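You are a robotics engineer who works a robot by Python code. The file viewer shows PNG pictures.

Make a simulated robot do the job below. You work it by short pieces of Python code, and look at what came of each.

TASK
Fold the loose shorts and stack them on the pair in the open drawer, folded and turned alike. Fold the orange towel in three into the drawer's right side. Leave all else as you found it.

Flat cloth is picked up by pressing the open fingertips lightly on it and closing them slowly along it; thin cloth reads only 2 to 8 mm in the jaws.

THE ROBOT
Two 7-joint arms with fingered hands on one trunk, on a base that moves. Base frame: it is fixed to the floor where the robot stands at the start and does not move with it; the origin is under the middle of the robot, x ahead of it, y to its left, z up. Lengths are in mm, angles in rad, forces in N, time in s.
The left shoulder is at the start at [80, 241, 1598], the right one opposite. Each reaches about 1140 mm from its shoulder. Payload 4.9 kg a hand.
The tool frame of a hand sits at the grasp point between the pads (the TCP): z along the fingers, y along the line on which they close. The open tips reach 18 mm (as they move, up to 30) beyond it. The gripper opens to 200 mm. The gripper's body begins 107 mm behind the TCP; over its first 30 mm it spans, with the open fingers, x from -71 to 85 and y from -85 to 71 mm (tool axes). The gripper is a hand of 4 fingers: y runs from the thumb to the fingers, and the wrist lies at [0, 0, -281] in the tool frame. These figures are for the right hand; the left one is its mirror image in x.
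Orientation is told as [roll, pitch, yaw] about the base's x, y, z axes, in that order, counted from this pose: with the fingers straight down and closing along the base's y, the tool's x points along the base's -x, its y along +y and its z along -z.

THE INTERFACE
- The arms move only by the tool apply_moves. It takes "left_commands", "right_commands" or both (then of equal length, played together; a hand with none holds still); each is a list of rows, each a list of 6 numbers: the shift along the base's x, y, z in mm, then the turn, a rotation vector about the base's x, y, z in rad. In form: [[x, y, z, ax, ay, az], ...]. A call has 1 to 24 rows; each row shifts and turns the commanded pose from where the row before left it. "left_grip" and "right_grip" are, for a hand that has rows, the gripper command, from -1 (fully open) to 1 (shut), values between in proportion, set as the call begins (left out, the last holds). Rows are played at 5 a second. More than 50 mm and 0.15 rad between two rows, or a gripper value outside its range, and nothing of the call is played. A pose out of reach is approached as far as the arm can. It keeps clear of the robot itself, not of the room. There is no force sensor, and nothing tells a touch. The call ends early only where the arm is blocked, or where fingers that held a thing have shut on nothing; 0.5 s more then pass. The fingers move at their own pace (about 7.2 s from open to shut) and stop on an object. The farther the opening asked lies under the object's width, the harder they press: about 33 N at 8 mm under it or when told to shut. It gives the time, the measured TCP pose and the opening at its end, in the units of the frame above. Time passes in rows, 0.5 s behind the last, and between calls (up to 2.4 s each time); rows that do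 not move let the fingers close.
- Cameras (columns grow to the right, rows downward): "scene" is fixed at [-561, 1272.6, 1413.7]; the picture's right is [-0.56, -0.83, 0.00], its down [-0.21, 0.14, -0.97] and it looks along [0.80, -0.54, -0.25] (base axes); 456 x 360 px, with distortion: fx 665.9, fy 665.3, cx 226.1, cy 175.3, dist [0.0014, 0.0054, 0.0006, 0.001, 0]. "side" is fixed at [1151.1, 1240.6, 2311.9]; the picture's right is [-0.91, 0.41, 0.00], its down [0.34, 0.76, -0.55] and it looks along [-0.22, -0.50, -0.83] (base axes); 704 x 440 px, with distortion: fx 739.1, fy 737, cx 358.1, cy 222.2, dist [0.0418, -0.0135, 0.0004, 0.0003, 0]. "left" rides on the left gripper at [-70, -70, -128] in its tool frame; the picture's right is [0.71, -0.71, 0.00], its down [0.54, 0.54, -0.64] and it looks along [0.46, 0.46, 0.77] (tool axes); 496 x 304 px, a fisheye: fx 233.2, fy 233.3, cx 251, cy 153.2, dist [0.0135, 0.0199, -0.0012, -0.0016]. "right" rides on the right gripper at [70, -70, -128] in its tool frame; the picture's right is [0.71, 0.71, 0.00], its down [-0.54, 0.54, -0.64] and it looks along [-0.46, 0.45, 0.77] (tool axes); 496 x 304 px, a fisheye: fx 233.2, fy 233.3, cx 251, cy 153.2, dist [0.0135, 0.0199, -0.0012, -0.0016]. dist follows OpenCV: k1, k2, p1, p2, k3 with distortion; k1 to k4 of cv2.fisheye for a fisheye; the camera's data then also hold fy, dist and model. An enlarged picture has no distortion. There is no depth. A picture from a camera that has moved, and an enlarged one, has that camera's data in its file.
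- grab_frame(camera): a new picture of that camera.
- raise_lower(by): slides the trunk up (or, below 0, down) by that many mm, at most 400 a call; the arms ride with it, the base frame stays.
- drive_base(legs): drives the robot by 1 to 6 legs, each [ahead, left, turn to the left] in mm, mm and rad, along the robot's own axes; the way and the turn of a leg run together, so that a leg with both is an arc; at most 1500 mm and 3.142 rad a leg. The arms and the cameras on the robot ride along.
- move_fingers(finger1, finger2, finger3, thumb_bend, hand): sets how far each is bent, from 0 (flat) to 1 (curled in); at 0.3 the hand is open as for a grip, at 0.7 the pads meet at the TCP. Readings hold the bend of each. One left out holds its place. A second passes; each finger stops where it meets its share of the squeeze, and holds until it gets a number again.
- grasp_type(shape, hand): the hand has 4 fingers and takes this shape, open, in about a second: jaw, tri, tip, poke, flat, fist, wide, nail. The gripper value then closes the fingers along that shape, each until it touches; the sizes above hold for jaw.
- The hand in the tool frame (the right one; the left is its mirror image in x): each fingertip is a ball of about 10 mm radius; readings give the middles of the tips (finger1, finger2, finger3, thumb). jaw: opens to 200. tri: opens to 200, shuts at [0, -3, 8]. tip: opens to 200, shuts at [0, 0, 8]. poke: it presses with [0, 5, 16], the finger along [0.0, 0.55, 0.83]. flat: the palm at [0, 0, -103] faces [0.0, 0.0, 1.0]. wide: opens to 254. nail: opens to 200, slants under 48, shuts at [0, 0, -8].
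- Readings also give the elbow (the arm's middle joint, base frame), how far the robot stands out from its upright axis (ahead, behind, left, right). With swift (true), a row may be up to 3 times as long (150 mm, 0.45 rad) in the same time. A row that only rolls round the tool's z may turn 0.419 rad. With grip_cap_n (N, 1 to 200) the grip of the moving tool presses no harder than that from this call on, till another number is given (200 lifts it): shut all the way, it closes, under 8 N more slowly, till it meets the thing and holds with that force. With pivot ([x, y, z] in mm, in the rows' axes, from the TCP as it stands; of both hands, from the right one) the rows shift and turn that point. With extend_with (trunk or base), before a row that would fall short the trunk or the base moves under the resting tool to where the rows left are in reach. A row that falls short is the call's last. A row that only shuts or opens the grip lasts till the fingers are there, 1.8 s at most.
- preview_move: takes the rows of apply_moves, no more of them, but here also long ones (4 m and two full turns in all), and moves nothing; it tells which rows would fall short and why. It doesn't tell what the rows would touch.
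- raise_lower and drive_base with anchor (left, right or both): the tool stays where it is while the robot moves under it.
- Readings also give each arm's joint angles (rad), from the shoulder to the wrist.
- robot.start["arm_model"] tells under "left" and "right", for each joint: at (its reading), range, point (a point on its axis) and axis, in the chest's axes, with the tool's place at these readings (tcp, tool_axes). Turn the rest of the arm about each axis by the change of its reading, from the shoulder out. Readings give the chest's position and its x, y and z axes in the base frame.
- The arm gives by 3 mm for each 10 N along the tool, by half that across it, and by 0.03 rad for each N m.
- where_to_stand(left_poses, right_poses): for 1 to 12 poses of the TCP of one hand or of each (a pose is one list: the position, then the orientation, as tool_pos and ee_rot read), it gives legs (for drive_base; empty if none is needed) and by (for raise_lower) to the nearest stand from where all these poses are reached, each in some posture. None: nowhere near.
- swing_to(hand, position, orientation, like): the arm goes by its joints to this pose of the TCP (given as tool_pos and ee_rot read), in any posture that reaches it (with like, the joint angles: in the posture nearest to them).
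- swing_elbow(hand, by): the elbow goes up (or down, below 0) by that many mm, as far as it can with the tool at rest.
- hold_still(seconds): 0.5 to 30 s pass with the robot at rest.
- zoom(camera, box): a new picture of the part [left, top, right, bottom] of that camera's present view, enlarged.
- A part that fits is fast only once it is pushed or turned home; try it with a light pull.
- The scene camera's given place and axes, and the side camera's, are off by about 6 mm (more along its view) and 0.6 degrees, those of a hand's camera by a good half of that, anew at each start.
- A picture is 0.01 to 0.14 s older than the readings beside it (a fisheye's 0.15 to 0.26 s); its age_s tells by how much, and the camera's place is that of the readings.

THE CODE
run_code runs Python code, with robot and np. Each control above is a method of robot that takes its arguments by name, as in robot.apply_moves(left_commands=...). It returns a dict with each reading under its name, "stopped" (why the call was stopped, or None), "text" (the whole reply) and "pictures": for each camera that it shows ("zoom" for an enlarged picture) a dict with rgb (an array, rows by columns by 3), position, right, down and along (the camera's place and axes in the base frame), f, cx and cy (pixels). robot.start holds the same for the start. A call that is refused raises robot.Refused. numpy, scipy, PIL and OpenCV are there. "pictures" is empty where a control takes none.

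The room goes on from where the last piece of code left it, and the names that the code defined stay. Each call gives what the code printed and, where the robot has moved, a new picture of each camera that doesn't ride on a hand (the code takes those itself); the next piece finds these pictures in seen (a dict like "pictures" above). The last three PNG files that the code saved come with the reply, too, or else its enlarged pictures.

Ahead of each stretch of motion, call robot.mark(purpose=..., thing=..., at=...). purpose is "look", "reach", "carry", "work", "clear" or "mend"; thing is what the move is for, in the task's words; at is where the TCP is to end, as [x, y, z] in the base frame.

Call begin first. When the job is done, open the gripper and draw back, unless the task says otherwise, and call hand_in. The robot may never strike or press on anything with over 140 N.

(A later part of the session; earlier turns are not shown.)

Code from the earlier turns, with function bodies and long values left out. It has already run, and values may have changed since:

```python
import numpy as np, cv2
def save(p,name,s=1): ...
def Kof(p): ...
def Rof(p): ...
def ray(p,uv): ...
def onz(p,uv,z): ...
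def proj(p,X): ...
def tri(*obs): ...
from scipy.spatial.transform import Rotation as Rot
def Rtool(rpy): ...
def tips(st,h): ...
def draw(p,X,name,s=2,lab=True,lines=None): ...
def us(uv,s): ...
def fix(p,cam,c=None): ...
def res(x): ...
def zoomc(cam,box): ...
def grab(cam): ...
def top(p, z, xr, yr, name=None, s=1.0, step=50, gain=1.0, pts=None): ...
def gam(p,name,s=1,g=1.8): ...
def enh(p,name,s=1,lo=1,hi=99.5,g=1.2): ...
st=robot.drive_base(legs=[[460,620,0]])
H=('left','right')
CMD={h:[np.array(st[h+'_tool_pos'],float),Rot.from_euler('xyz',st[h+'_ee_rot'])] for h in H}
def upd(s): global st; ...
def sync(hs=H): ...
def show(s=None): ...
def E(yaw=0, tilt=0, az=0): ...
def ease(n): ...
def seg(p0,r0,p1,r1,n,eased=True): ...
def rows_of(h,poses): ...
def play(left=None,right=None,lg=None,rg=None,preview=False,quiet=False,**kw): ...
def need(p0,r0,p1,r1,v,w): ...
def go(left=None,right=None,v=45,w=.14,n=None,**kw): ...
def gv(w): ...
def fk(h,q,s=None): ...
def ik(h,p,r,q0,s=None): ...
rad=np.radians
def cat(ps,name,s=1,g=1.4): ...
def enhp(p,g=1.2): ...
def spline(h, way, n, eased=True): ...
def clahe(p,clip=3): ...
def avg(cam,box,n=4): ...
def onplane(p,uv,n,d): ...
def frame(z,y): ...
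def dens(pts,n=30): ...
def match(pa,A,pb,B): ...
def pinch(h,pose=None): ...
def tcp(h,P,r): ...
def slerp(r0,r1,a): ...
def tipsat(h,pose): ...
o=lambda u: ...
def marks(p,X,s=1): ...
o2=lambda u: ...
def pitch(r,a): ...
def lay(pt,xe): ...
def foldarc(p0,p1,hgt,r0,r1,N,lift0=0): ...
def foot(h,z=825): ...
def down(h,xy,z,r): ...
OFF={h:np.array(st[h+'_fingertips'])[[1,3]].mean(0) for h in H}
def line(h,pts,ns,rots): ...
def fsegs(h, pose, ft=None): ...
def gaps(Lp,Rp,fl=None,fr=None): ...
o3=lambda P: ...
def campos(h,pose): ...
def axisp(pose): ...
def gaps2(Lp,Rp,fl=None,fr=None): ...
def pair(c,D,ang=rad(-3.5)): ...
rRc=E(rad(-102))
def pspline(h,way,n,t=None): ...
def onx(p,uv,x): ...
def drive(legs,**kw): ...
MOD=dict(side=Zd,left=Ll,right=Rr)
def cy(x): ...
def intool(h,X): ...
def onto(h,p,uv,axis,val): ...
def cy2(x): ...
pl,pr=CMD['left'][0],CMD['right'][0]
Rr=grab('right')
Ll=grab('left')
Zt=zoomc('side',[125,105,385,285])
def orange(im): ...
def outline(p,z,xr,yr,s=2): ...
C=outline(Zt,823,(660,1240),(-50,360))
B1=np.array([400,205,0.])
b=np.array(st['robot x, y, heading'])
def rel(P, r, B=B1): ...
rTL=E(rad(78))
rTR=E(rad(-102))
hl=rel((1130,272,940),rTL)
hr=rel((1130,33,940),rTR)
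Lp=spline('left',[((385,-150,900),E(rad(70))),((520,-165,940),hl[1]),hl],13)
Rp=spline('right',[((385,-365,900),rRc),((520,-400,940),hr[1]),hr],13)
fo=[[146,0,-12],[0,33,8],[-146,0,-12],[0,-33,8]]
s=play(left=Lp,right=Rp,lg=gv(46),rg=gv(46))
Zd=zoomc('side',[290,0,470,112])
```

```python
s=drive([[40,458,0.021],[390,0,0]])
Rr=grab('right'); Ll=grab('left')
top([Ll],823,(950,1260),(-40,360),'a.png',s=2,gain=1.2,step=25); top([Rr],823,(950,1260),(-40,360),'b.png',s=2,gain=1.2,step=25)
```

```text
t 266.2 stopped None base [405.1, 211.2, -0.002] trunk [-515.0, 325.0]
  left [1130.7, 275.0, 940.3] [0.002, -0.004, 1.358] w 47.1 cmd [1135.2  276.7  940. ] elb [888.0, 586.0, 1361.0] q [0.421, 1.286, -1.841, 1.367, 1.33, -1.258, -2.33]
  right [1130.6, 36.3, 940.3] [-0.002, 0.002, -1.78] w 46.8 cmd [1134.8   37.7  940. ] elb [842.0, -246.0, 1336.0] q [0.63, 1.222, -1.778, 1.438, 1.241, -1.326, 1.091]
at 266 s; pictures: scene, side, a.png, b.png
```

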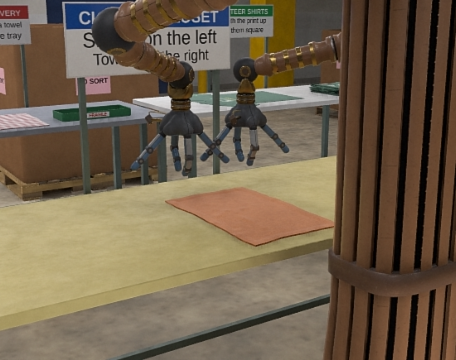

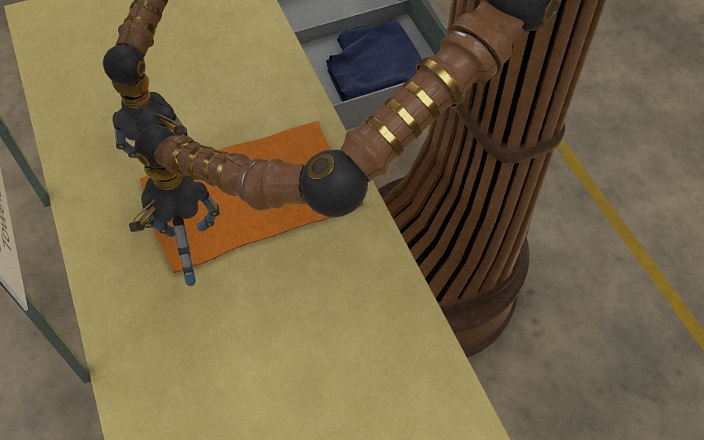

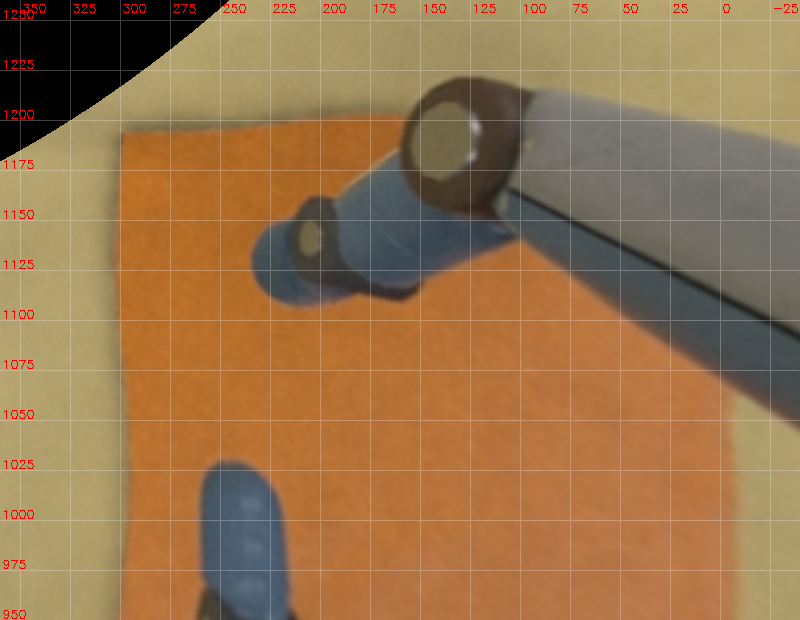

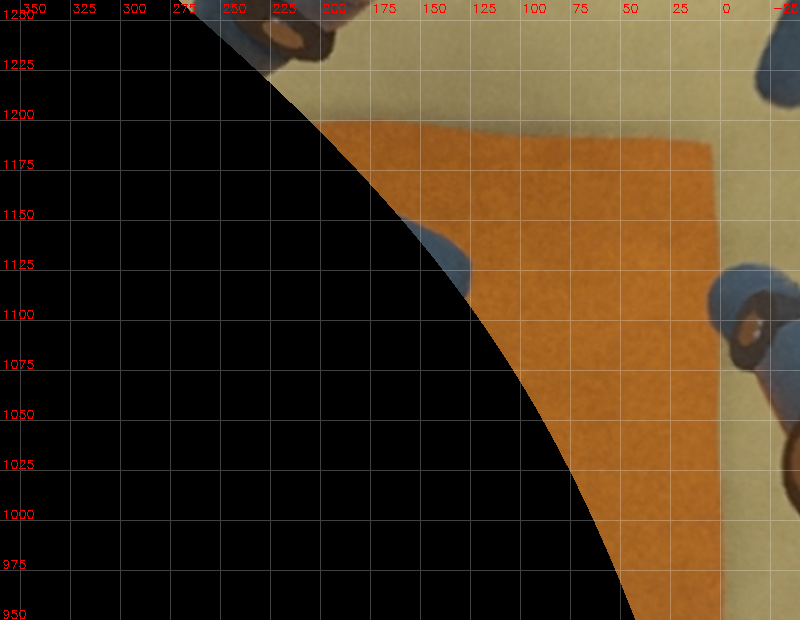

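```python
sync()
r1L=E(rad(78),rad(2),rad(168)); r1R=E(rad(-102),rad(2),rad(168))
cL=(1183,263); cR=(1181,31)
def desc(h,c,z,r,via,n=4):
    return spline(h,[(via,r),((*c,z+9),r)],n)+[(np.array([*c,z+2.]),r),(np.array([*c,z]),r)]
Lp=desc('left',cL,838.3,r1L,(1174,265,885)); Rp=desc('right',cR,838.3,r1R,(1172,32,885))
print(gaps2(Lp,Rp)); play(left=Lp,right=Rp,preview=True)
s=play(left=Lp,right=Rp)
print(tips(st,'left').round(1),tips(st,'right').round(1))
Rr=grab('right'); Ll=grab('left'); cat([Rr,Ll],'a.png',s=2,g=1.3)
Sc=grab('scene'); us_=proj(Sc,[[1180,150,840]])[0]
Zs=zoomc('scene',[us_[0]-65,us_[1]-40,us_[0]+65,us_[1]+30]); gam(Zs['rgb'],'b.png',1.5,1.1)
```

```text
[(49, 94, 163, 236), (47, 93, 161, 234), (46, 92, 160, 232), (46, 92, 159, 232), (46, 92, 159, 232), (46, 92, 159, 232)]
every row is in reach
left fingertips at the last pose, as now bent (base frame): [[1215.0, 406.0, 851.0], [1152.0, 270.0, 831.0], [1154.0, 122.0, 849.0], [1216.0, 256.0, 829.0]]
right fingertips at the last pose, as now bent (base frame): [[1212.0, 172.0, 849.0], [1213.0, 24.0, 829.0], [1151.0, -112.0, 851.0], [1149.0, 38.0, 832.0]]
t 267.8 stopped None base [405.1, 211.3, -0.002] trunk [-515.0, 325.0]
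  left [1184.0, 262.9, 839.8] [0.033, 0.002, 1.356] w 47.8 cmd [1183.   263.   838.3] elb [886.0, 483.0, 1304.0] q [0.183, 1.143, -1.778, 0.834, 1.388, -1.166, -2.621]
  right [1181.8, 30.9, 839.6] [-0.037, -0.002, -1.78] w 47.1 cmd [1181.    31.   838.3] elb [860.0, -162.0, 1292.0] q [0.431, 1.112, -1.745, 0.967, 1.293, -1.204, 0.834]
[[1215.7  406.1  852.3]
 [1151.3  270.3  832.7]
 [1153.9  122.1  851.5]
 [1214.1  256.5  830.5]] [[1212.2  171.2  851.3]
 [1212.8   24.4  830.4]
 [1152.  -111.7  853.2]
 [1150.4   37.6  832.7]]
at 268 s; pictures: scene, side, a.png, b.png
```

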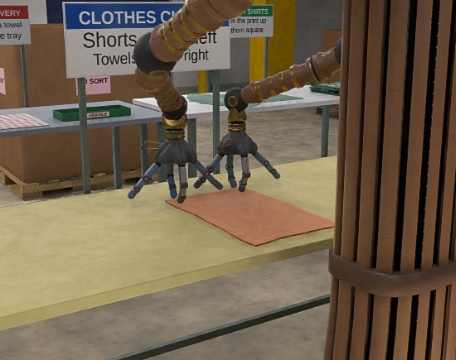

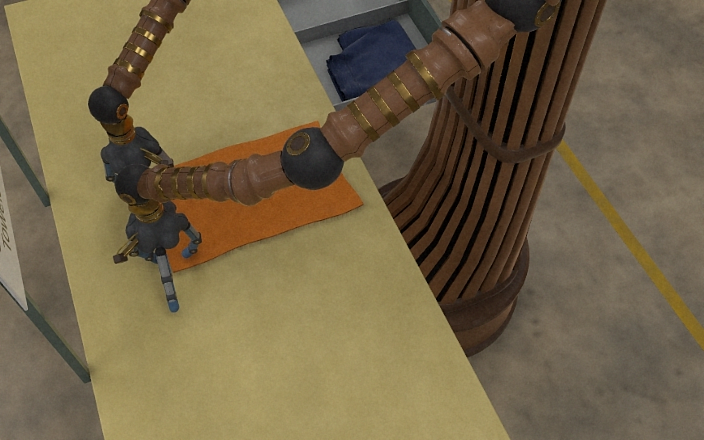

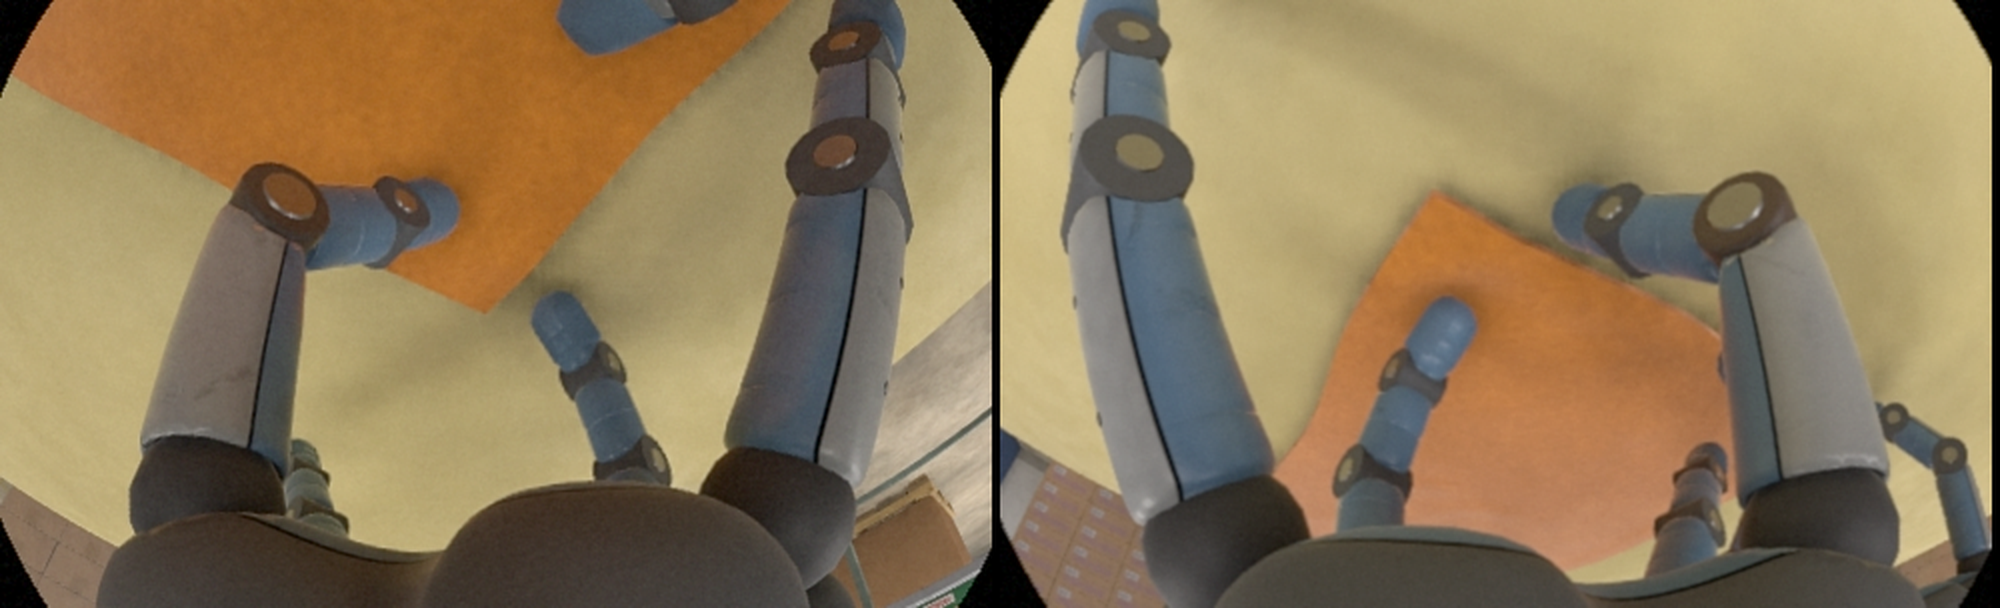

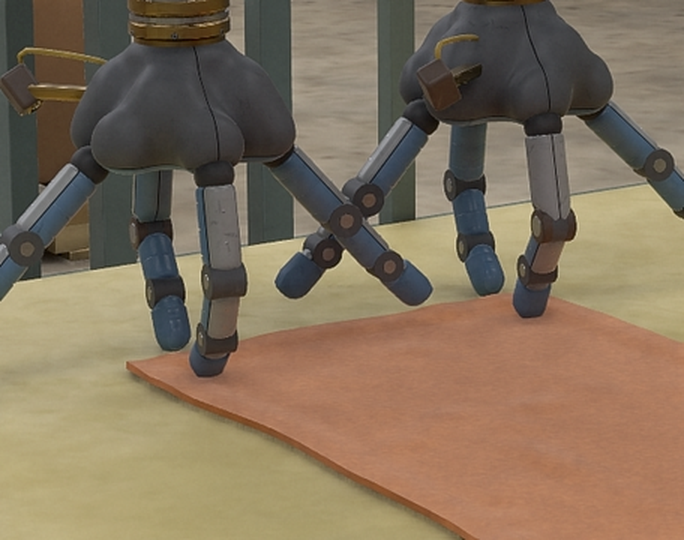

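```python
robot.mark(purpose='work',thing='the orange towel, far third folded in',at=[895,33,850])
def closelift(h,n=11,dz=-.6,up=((0,0,8),(-6,0,22))):
    p,r=CMD[h]; return [(p+[0,0,dz],r)]*n+[(p+np.array(u_,float),r) for u_ in up]
s=play(left=closelift('left'),right=closelift('right'),lg=1,rg=1)
print(st['left_fingertips'],st['right_fingertips'])
Rr=grab('right'); Ll=grab('left'); cat([Rr,Ll],'a.png',s=2,g=1.3)
Zs=zoomc('scene',[us_[0]-65,us_[1]-40,us_[0]+65,us_[1]+30]); gam(Zs['rgb'],'b.png',1.5,1.1)
Zt=zoomc('side',[110,105,385,290]); top(Zt,823,(660,1260),(-50,360),'c.png',s=1.5,gain=1.3,step=50)
```

```text
t 273.1 stopped None base [405.0, 211.2, -0.002] trunk [-515.0, 325.0]
  left [1176.8, 263.3, 860.4] [0.031, 0.002, 1.358] w 1.5 cmd [1177.   263.   860.3] elb [890.0, 504.0, 1317.0] q [0.232, 1.178, -1.808, 0.944, 1.388, -1.182, -2.559]
  right [1175.1, 31.1, 860.1] [-0.035, -0.002, -1.78] w 0.0 cmd [1175.    31.   860.3] elb [857.0, -180.0, 1301.0] q [0.475, 1.133, -1.751, 1.061, 1.278, -1.236, 0.883]
[[-127.3, -0.4, 1.7], [0.7, 10.7, 7.4], [123.6, 0.2, 4.3], [0.2, -8.0, 7.8]] [[116.1, 0.4, 5.5], [-0.1, 9.6, 9.0], [-116.0, -0.3, 6.4], [0.1, -9.1, 8.1]]
at 274 s; pictures: scene, side, a.png, b.png, c.png
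```

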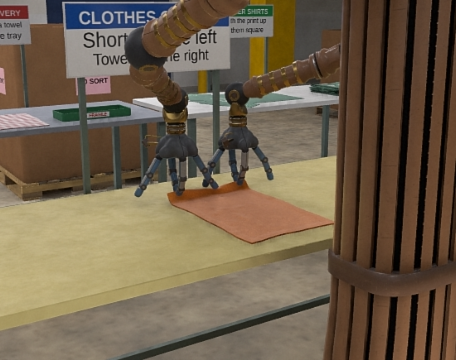

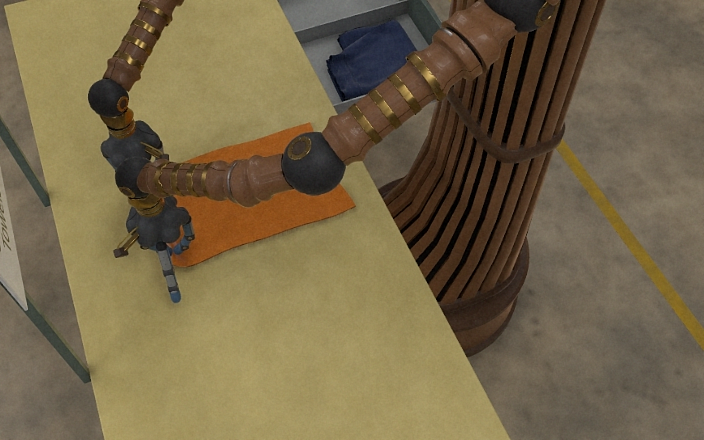

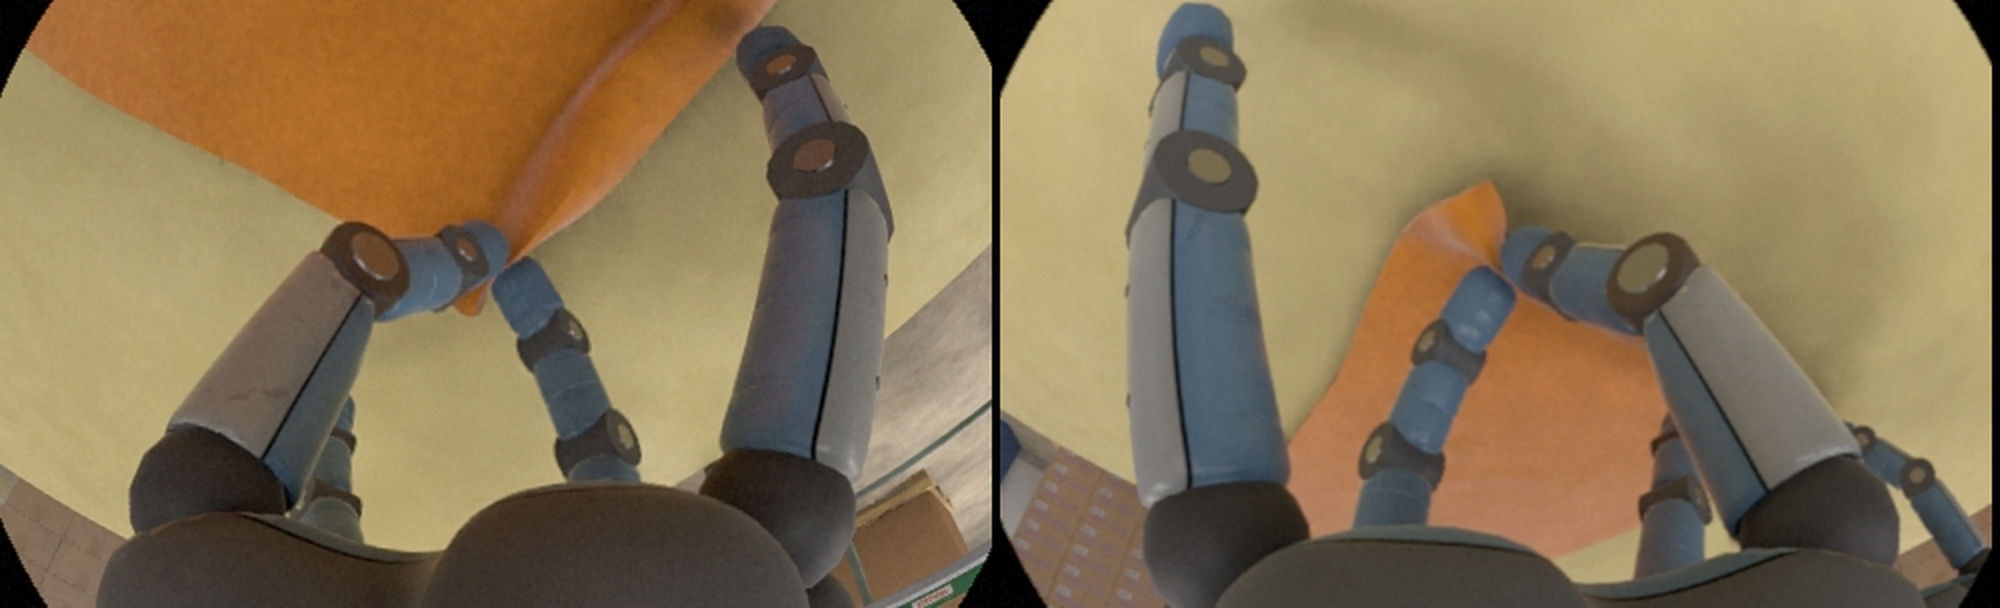

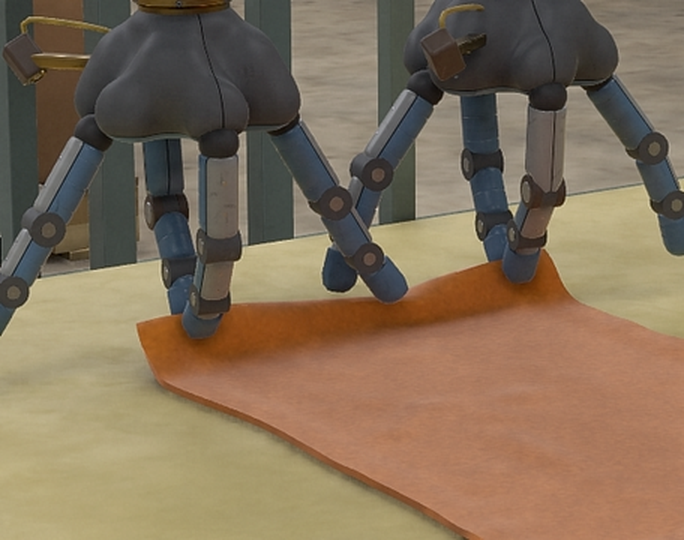

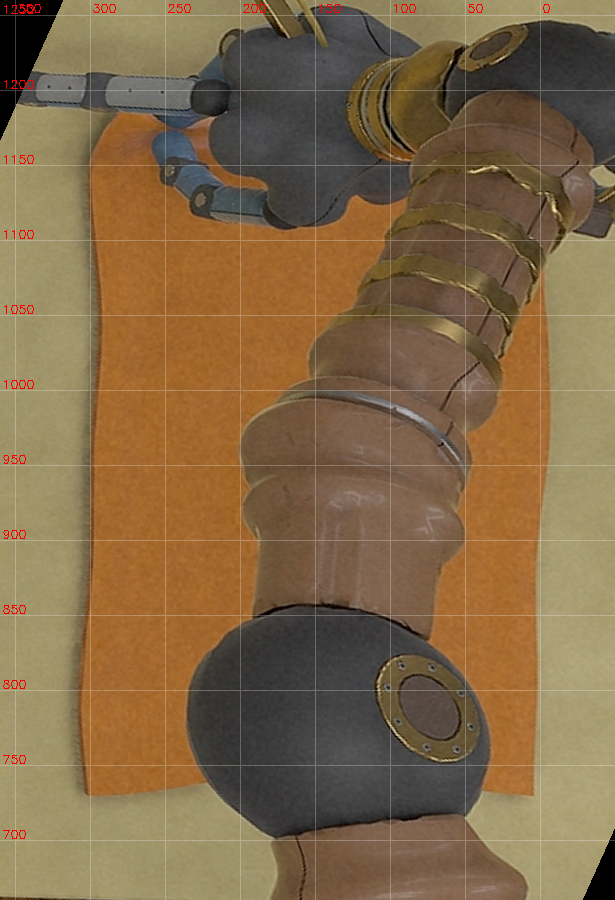

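```python
for h in H: OFF[h]=np.array(st[h+'_fingertips'])[[1,3]].mean(0)
print(pinch('left'),pinch('right'))
YAW={'left':78,'right':-102}
def foldpath(h,y,pts,N,az):
    way=[((x,y,z),E(rad(YAW[h]),rad(t),rad(az))) for x,z,t in pts]
    return pspline(h,way,N)
pts=[(1120,905,3),(1055,948,12),(990,912,21),(925,851,25)]
Lp=foldpath('left',264,pts,15,-12); Rp=foldpath('right',30,pts,15,-12)
print(gaps2(Lp,Rp)); print(tipsat('left',Lp[-1]).round(),tipsat('right',Rp[-1]).round())
play(left=Lp,right=Rp,preview=True)
s=play(left=Lp,right=Rp)
print(st['left_fingertips'],st['right_fingertips'])
Rr=grab('right'); Ll=grab('left'); cat([Rr,Ll],'a.png',s=2,g=1.3)
us_=proj(Sc,[[960,150,840]])[0]
Zs=zoomc('scene',[us_[0]-85,us_[1]-50,us_[0]+85,us_[1]+45]); gam(Zs['rgb'],'b.png',1.5,1.1)
Zt=zoomc('side',[150,105,385,270]); top(Zt,825,(680,1120),(-50,360),'c.png',s=2,gain=1.3,step=50)
```

```text
[1175.32730476  262.89548908  852.75174404] [1174.95251779   31.01009266  851.74648355]
[(47, 97, 160, 232), (48, 97, 160, 233), (48, 97, 161, 234), (48, 96, 161, 234), (48, 94, 161, 234), (47, 93, 161, 234), (47, 92, 161, 234), (46, 91, 161, 234), (46, 90, 161, 234), (45, 88, 162, 234), (44, 87, 162, 233), (44, 87, 162, 233), (44, 86, 162, 233), (43, 86, 162, 233), (43, 86, 162, 233)]
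[[951. 389. 857.]
 [917. 266. 847.]
 [899. 144. 854.]
 [933. 262. 855.]] [[948. 144. 854.]
 [933.  28. 855.]
 [900. -83. 853.]
 [917.  32. 847.]]
every row is in reach
left fingertips at the last pose, as now bent (base frame): [[951.0, 389.0, 857.0], [917.0, 267.0, 847.0], [899.0, 144.0, 855.0], [934.0, 263.0, 855.0]]
right fingertips at the last pose, as now bent (base frame): [[948.0, 144.0, 853.0], [934.0, 28.0, 855.0], [900.0, -83.0, 853.0], [918.0, 32.0, 848.0]]
t 277.0 stopped None base [405.1, 211.3, -0.002] trunk [-515.0, 325.0]
  left [923.0, 264.7, 858.2] [-0.435, -0.002, 1.363] w 1.4 cmd [923.1 264.9 858.5] elb [795.0, 675.0, 1267.0] q [0.709, 1.089, -2.265, 2.03, 0.335, -1.23, -1.574]
  right [921.8, 31.4, 858.3] [0.438, 0.002, -1.78] w 0.0 cmd [921.2  30.8 858.6] elb [723.0, -325.0, 1258.0] q [0.96, 1.068, -2.306, 2.082, 0.29, -1.349, 1.765]
[[-126.4, -0.3, 0.7], [0.3, 9.7, 7.5], [123.6, 0.2, 4.3], [-0.4, -8.8, 8.1]] [[116.1, 0.4, 5.5], [-0.3, 11.6, 8.4], [-116.0, -0.3, 6.4], [-0.1, -7.9, 7.5]]
at 277 s; pictures: scene, side, a.png, b.png, c.png
```

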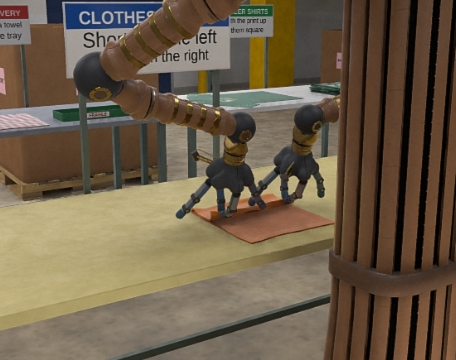

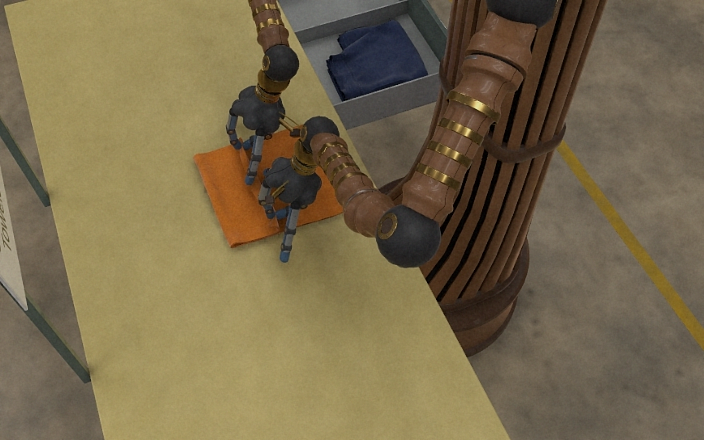

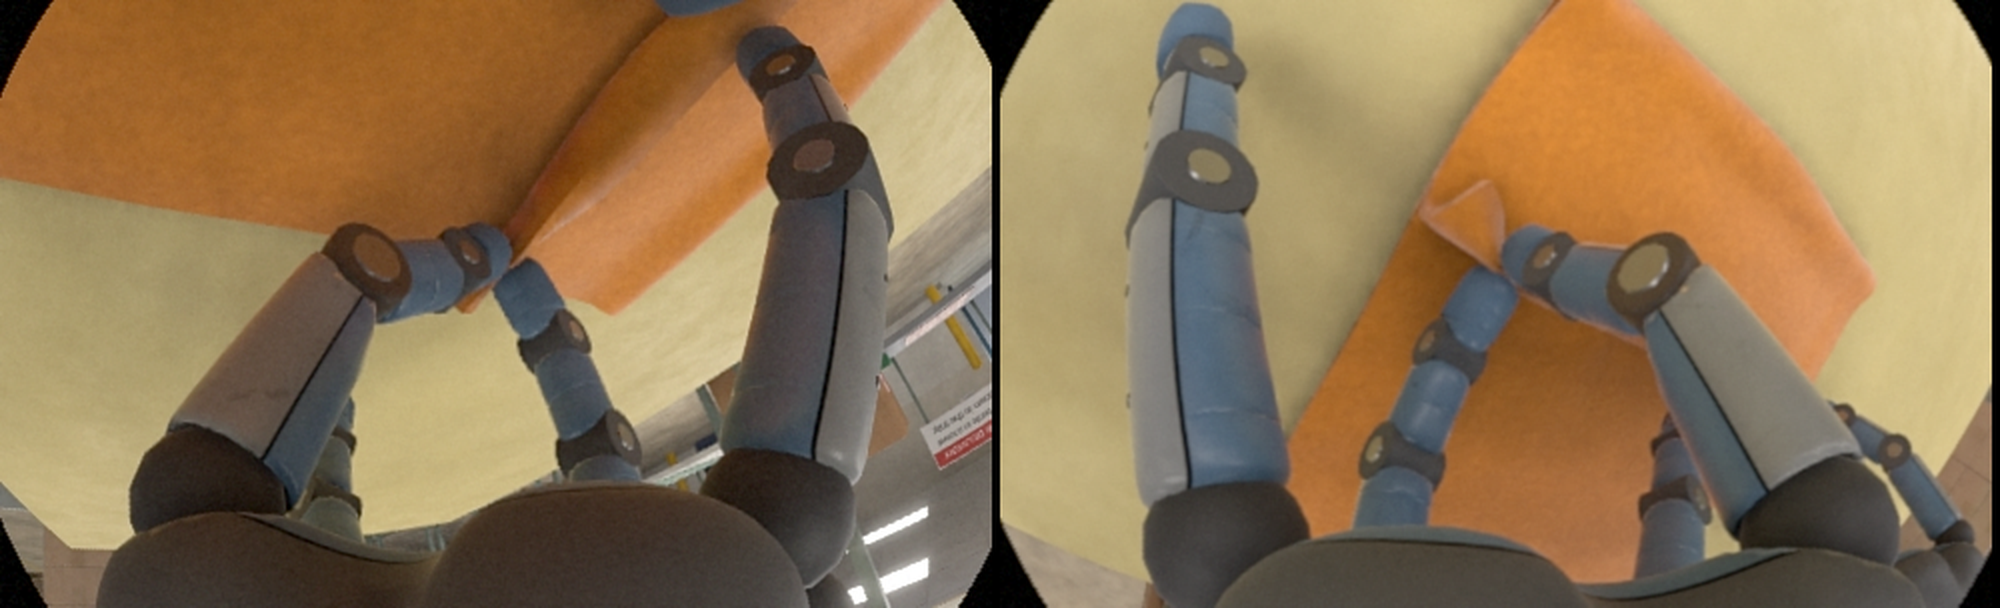

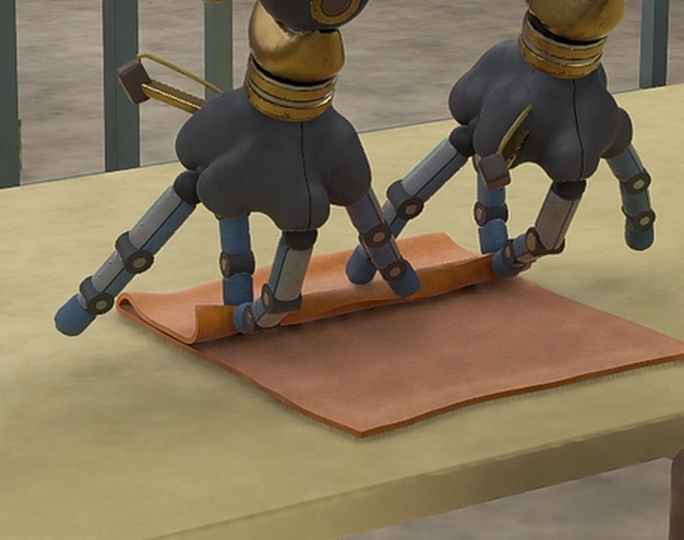

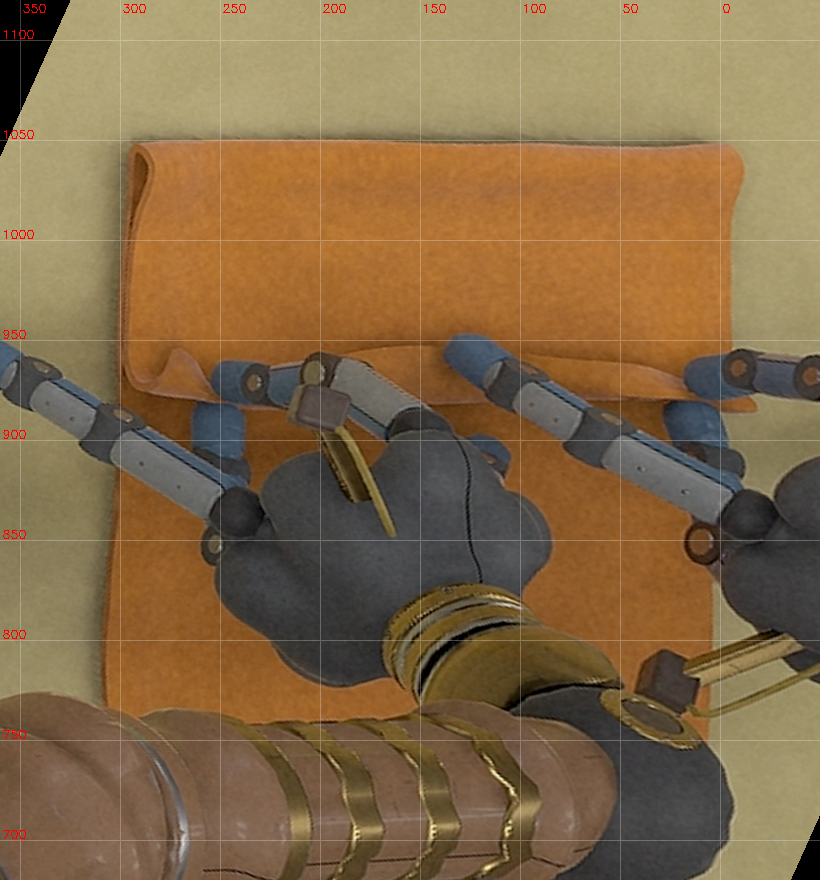

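```python
YY={'left':264,'right':30}
P={h:line(h,[(912,YY[h],848)],[2],[E(rad(YAW[h]),rad(19),rad(-12))]) for h in H}
s=play(left=P['left'],right=P['right'],quiet=True)
robot.mark(purpose='reach',thing='the near corners of the orange towel',at=[740,33,840])
Y2={'left':270,'right':40}
for h in H:
    p,r=CMD[h]; R_=lambda t:E(rad(YAW[h]),rad(t),rad(-12))
    P[h]=[(p,r)]*3+[(p+[-6,0,0],R_(15)),(p+[-22,0,-1],R_(9)),(p+[-44,1,-1],R_(4)),(p+[-75,2,8],R_(2)),(np.array([800,Y2[h],880.]),R_(2)),(np.array([765,Y2[h],888.]),R_(2)),(np.array([750,Y2[h],886.]),R_(2))]
print([tipsat('right',q)[[1,3],2].round() for q in P['right']]); print(gaps2(P['left'],P['right'],fo,fo))
s=play(left=P['left'],right=P['right'],lg=gv(46),rg=gv(46))
Rr=grab('right'); Ll=grab('left'); cat([Rr,Ll],'a.png',s=2,g=1.3)
Zs=zoomc('scene',[us_[0]-85,us_[1]-50,us_[0]+85,us_[1]+45]); gam(Zs['rgb'],'b.png',1.5,1.1)
Zt=zoomc('side',[150,105,385,270]); top(Zt,825,(680,1120),(-50,360),'c.png',s=2,gain=1.3,step=50)
```

```text
[array([852., 846.]), array([852., 846.]), array([852., 846.]), array([851., 847.]), array([849., 846.]), array([847., 847.]), array([856., 856.]), array([872., 872.]), array([880., 880.]), array([878., 878.])]
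[(45, 82, 162, 234), (45, 82, 162, 234), (45, 82, 162, 234), (46, 84, 161, 234), (46, 87, 161, 234), (47, 90, 161, 234), (47, 91, 161, 234), (48, 88, 157, 230), (48, 88, 157, 230), (48, 88, 157, 230)]
t 281.3 stopped None base [405.1, 211.3, -0.002] trunk [-515.0, 325.0]
  left [750.9, 270.6, 886.2] [-0.037, -0.003, 1.363] w 47.4 cmd [750. 270. 886.] elb [804.0, 667.9, 1273.0] q [0.679, 1.105, -2.279, 2.234, 0.721, -1.393, -1.531]
  right [750.5, 40.5, 885.9] [0.033, -0.002, -1.778] w 46.1 cmd [750.  40. 886.] elb [697.0, -356.0, 1273.0] q [1.058, 1.112, -2.374, 2.311, 0.649, -1.4, 1.749]
at 281 s; pictures: scene, side, a.png, b.png, c.png
```

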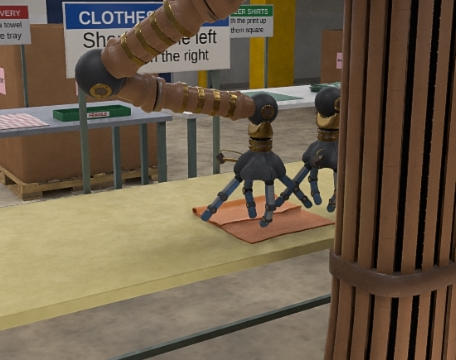

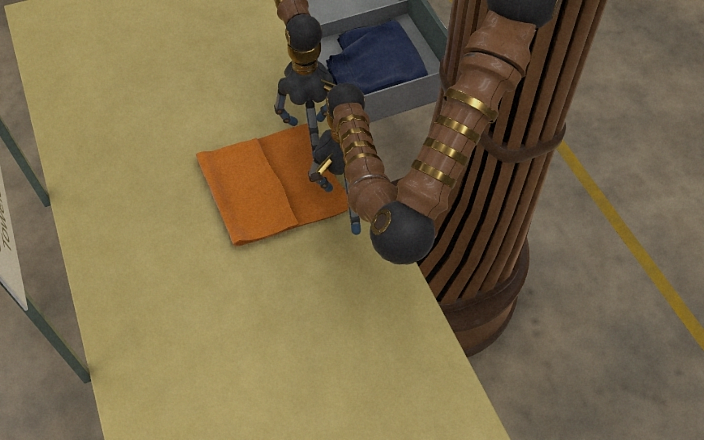

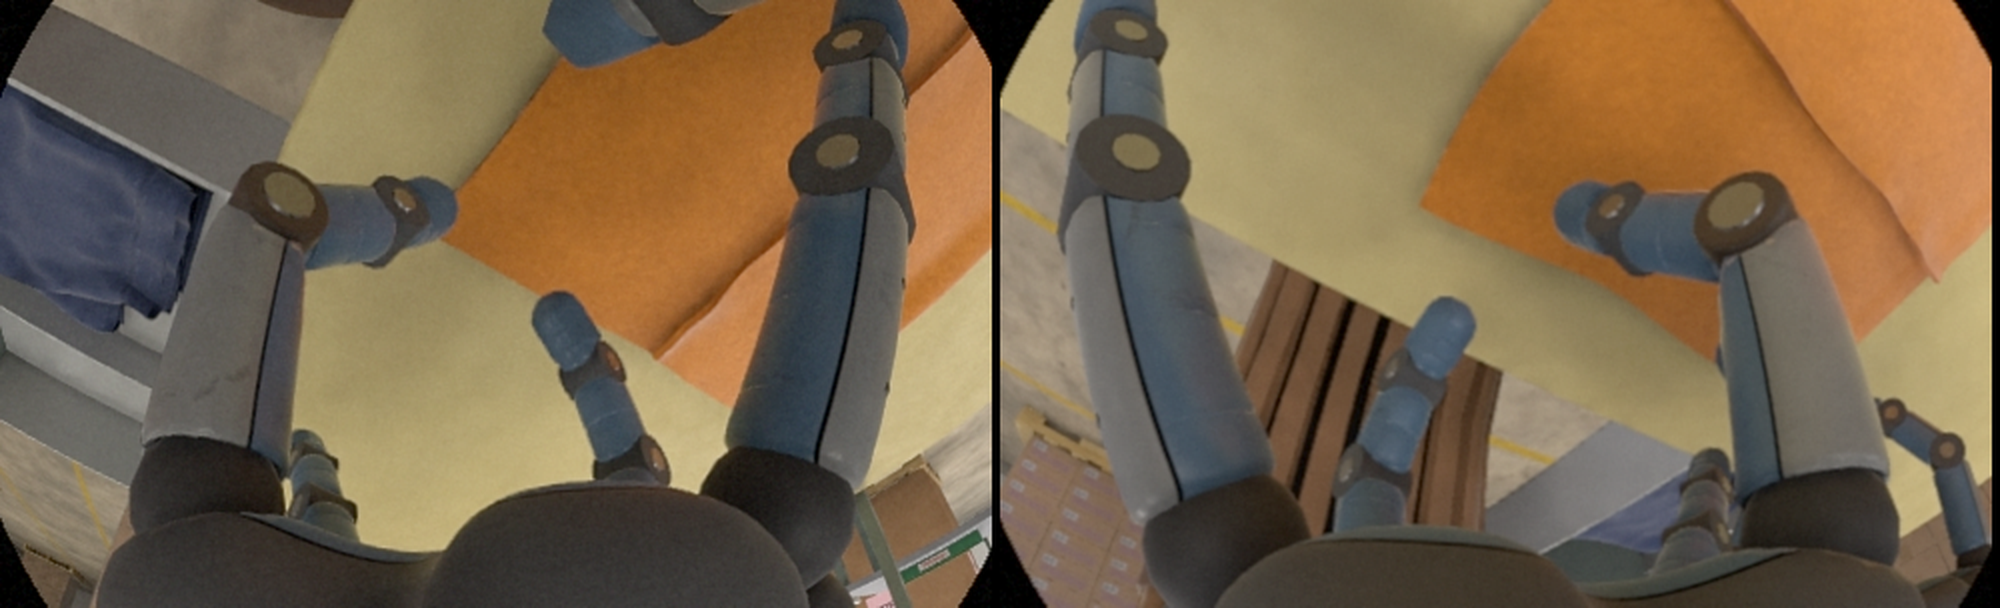

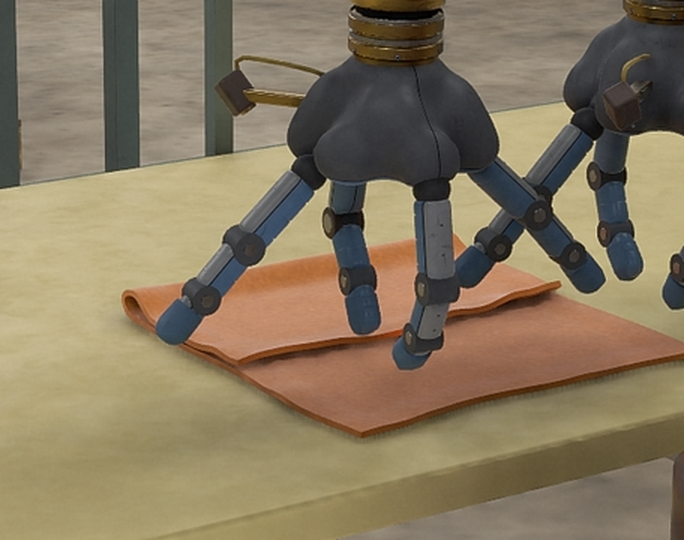

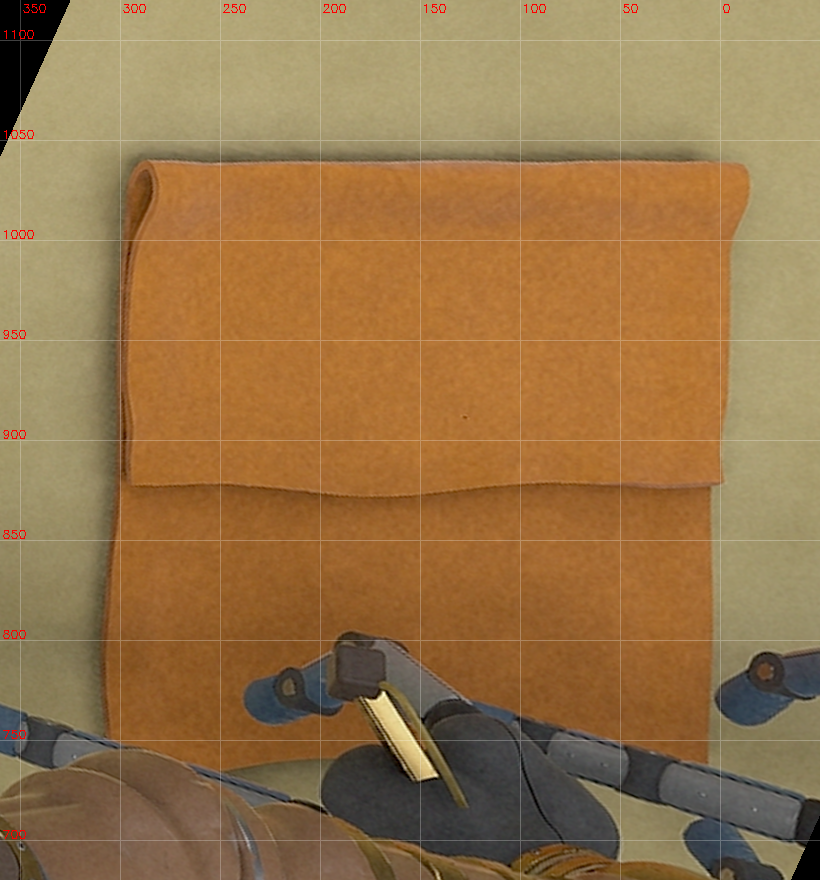

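```python
for p_ in (Ll,Rr):
    m=orange(top(p_,823,(690,800),(-20,330),s=2)); 
    for y in (270,250,60,35):
        col=m[:,int((330-y)*2)]; k=np.where(col)[0]; print(y, 800-k.max()/2 if len(k) else None,end='; ')
    row=m[int((800-765)*2)]; k=np.where(row)[0]; print('sides',330-k.min()/2,330-k.max()/2)
r2L=E(rad(78),rad(2),rad(-12)); r2R=E(rad(-102),rad(2),rad(-12))
cL=(742,279); cR=(742,43)
Lp=[(np.array([745,275,866.]),r2L),(np.array([*cL,847.]),r2L),(np.array([*cL,840.]),r2L),(np.array([*cL,838.]),r2L)]
Rp=[(np.array([745,42,866.]),r2R),(np.array([*cR,847.]),r2R),(np.array([*cR,840.]),r2R),(np.array([*cR,838.]),r2R)]
s=play(left=Lp,right=Rp)
print(tips(st,'left').round(1),tips(st,'right').round(1))
Rr=grab('right'); Ll=grab('left'); cat([Rr,Ll],'a.png',s=2,g=1.3)
```

```text
270 732.5; 250 735.0; 60 None; 35 None; sides 305.5 126.5
270 None; 250 None; 60 734.0; 35 731.5; sides 140.5 7.5
t 282.4 stopped None base [405.1, 211.3, -0.002] trunk [-515.0, 325.0]
  left [741.8, 279.2, 839.6] [-0.035, -0.003, 1.363] w 47.8 cmd [742. 279. 838.] elb [789.0, 669.0, 1254.0] q [0.7, 1.061, -2.36, 2.155, 0.651, -1.325, -1.55]
  right [741.7, 43.6, 839.9] [0.033, -0.002, -1.778] w 46.6 cmd [742.  43. 838.] elb [688.0, -345.0, 1251.0] q [1.058, 1.058, -2.44, 2.22, 0.581, -1.342, 1.74]
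[[771.9 423.2 853.9]
 [710.7 286.2 831.3]
 [711.1 136.3 852.7]
 [774.8 272.4 833.2]] [[771.  185.3 850.7]
 [773.1  37.3 833.1]
 [713.3 -93.5 847.4]
 [710.3  50.9 830.6]]
at 282 s; pictures: scene, side, a.png
```

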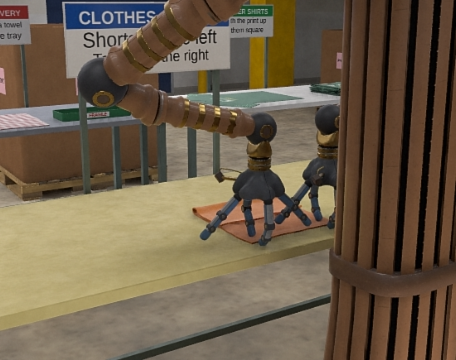

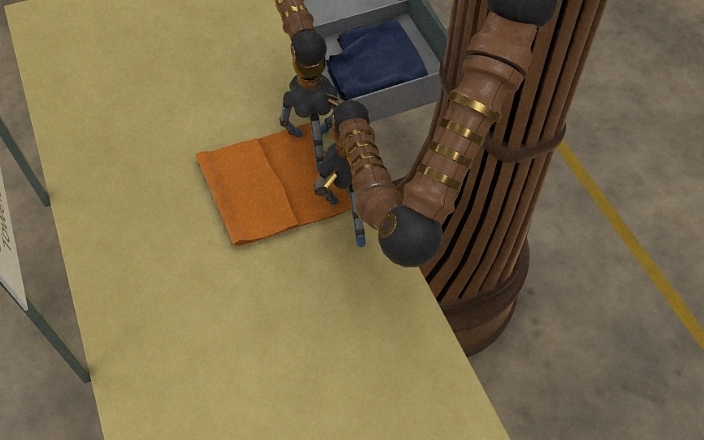

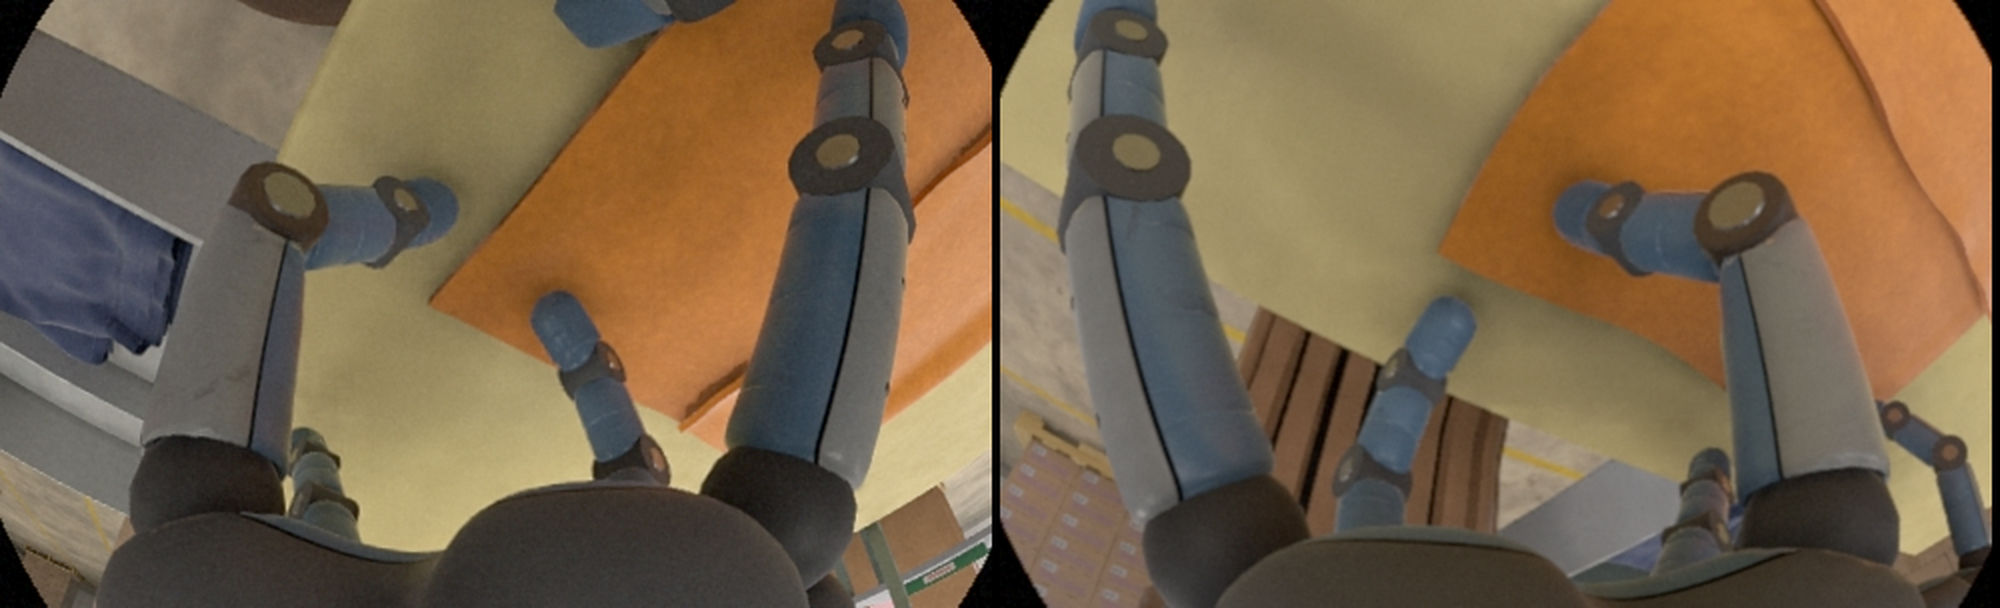

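```python
robot.mark(purpose='work',thing='the orange towel, near third folded over',at=[1000,35,865])
up=((0,0,8),(6,0,22))
s=play(left=closelift('left',dz=-.3,up=up),right=closelift('right',dz=-.3,up=up),lg=1,rg=1)
print(st['left_fingertips'],st['right_fingertips'])
Rr=grab('right'); Ll=grab('left'); cat([Rr,Ll],'a.png',s=2,g=1.3)
us_=proj(Sc,[[900,150,840]])[0]
Zs=zoomc('scene',[us_[0]-85,us_[1]-50,us_[0]+85,us_[1]+45]); gam(Zs['rgb'],'b.png',1.5,1.1)
Zt=zoomc('side',[150,105,385,270]); top(Zt,828,(680,1120),(-50,360),'c.png',s=2,gain=1.3,step=25)
```

```text
t 287.6 stopped None base [405.1, 211.3, -0.002] trunk [-515.0, 325.0]
  left [748.2, 279.7, 860.5] [-0.035, -0.002, 1.363] w 0.0 cmd [748. 279. 860.] elb [795.0, 673.0, 1265.0] q [0.7, 1.089, -2.328, 2.194, 0.682, -1.347, -1.546]
  right [748.4, 43.5, 860.3] [0.031, 0.0, -1.778] w 0.0 cmd [748.  43. 860.] elb [694.0, -349.0, 1261.0] q [1.052, 1.084, -2.405, 2.257, 0.618, -1.365, 1.744]
[[-115.1, 0.7, 6.8], [0.0, 8.8, 8.8], [116.1, 0.3, 5.6], [-0.3, -10.7, 8.2]] [[116.1, -0.2, 5.8], [0.0, 11.0, 8.3], [-115.7, -0.5, 6.3], [-0.1, -9.0, 9.1]]
at 288 s; pictures: scene, side, a.png, b.png, c.png
```

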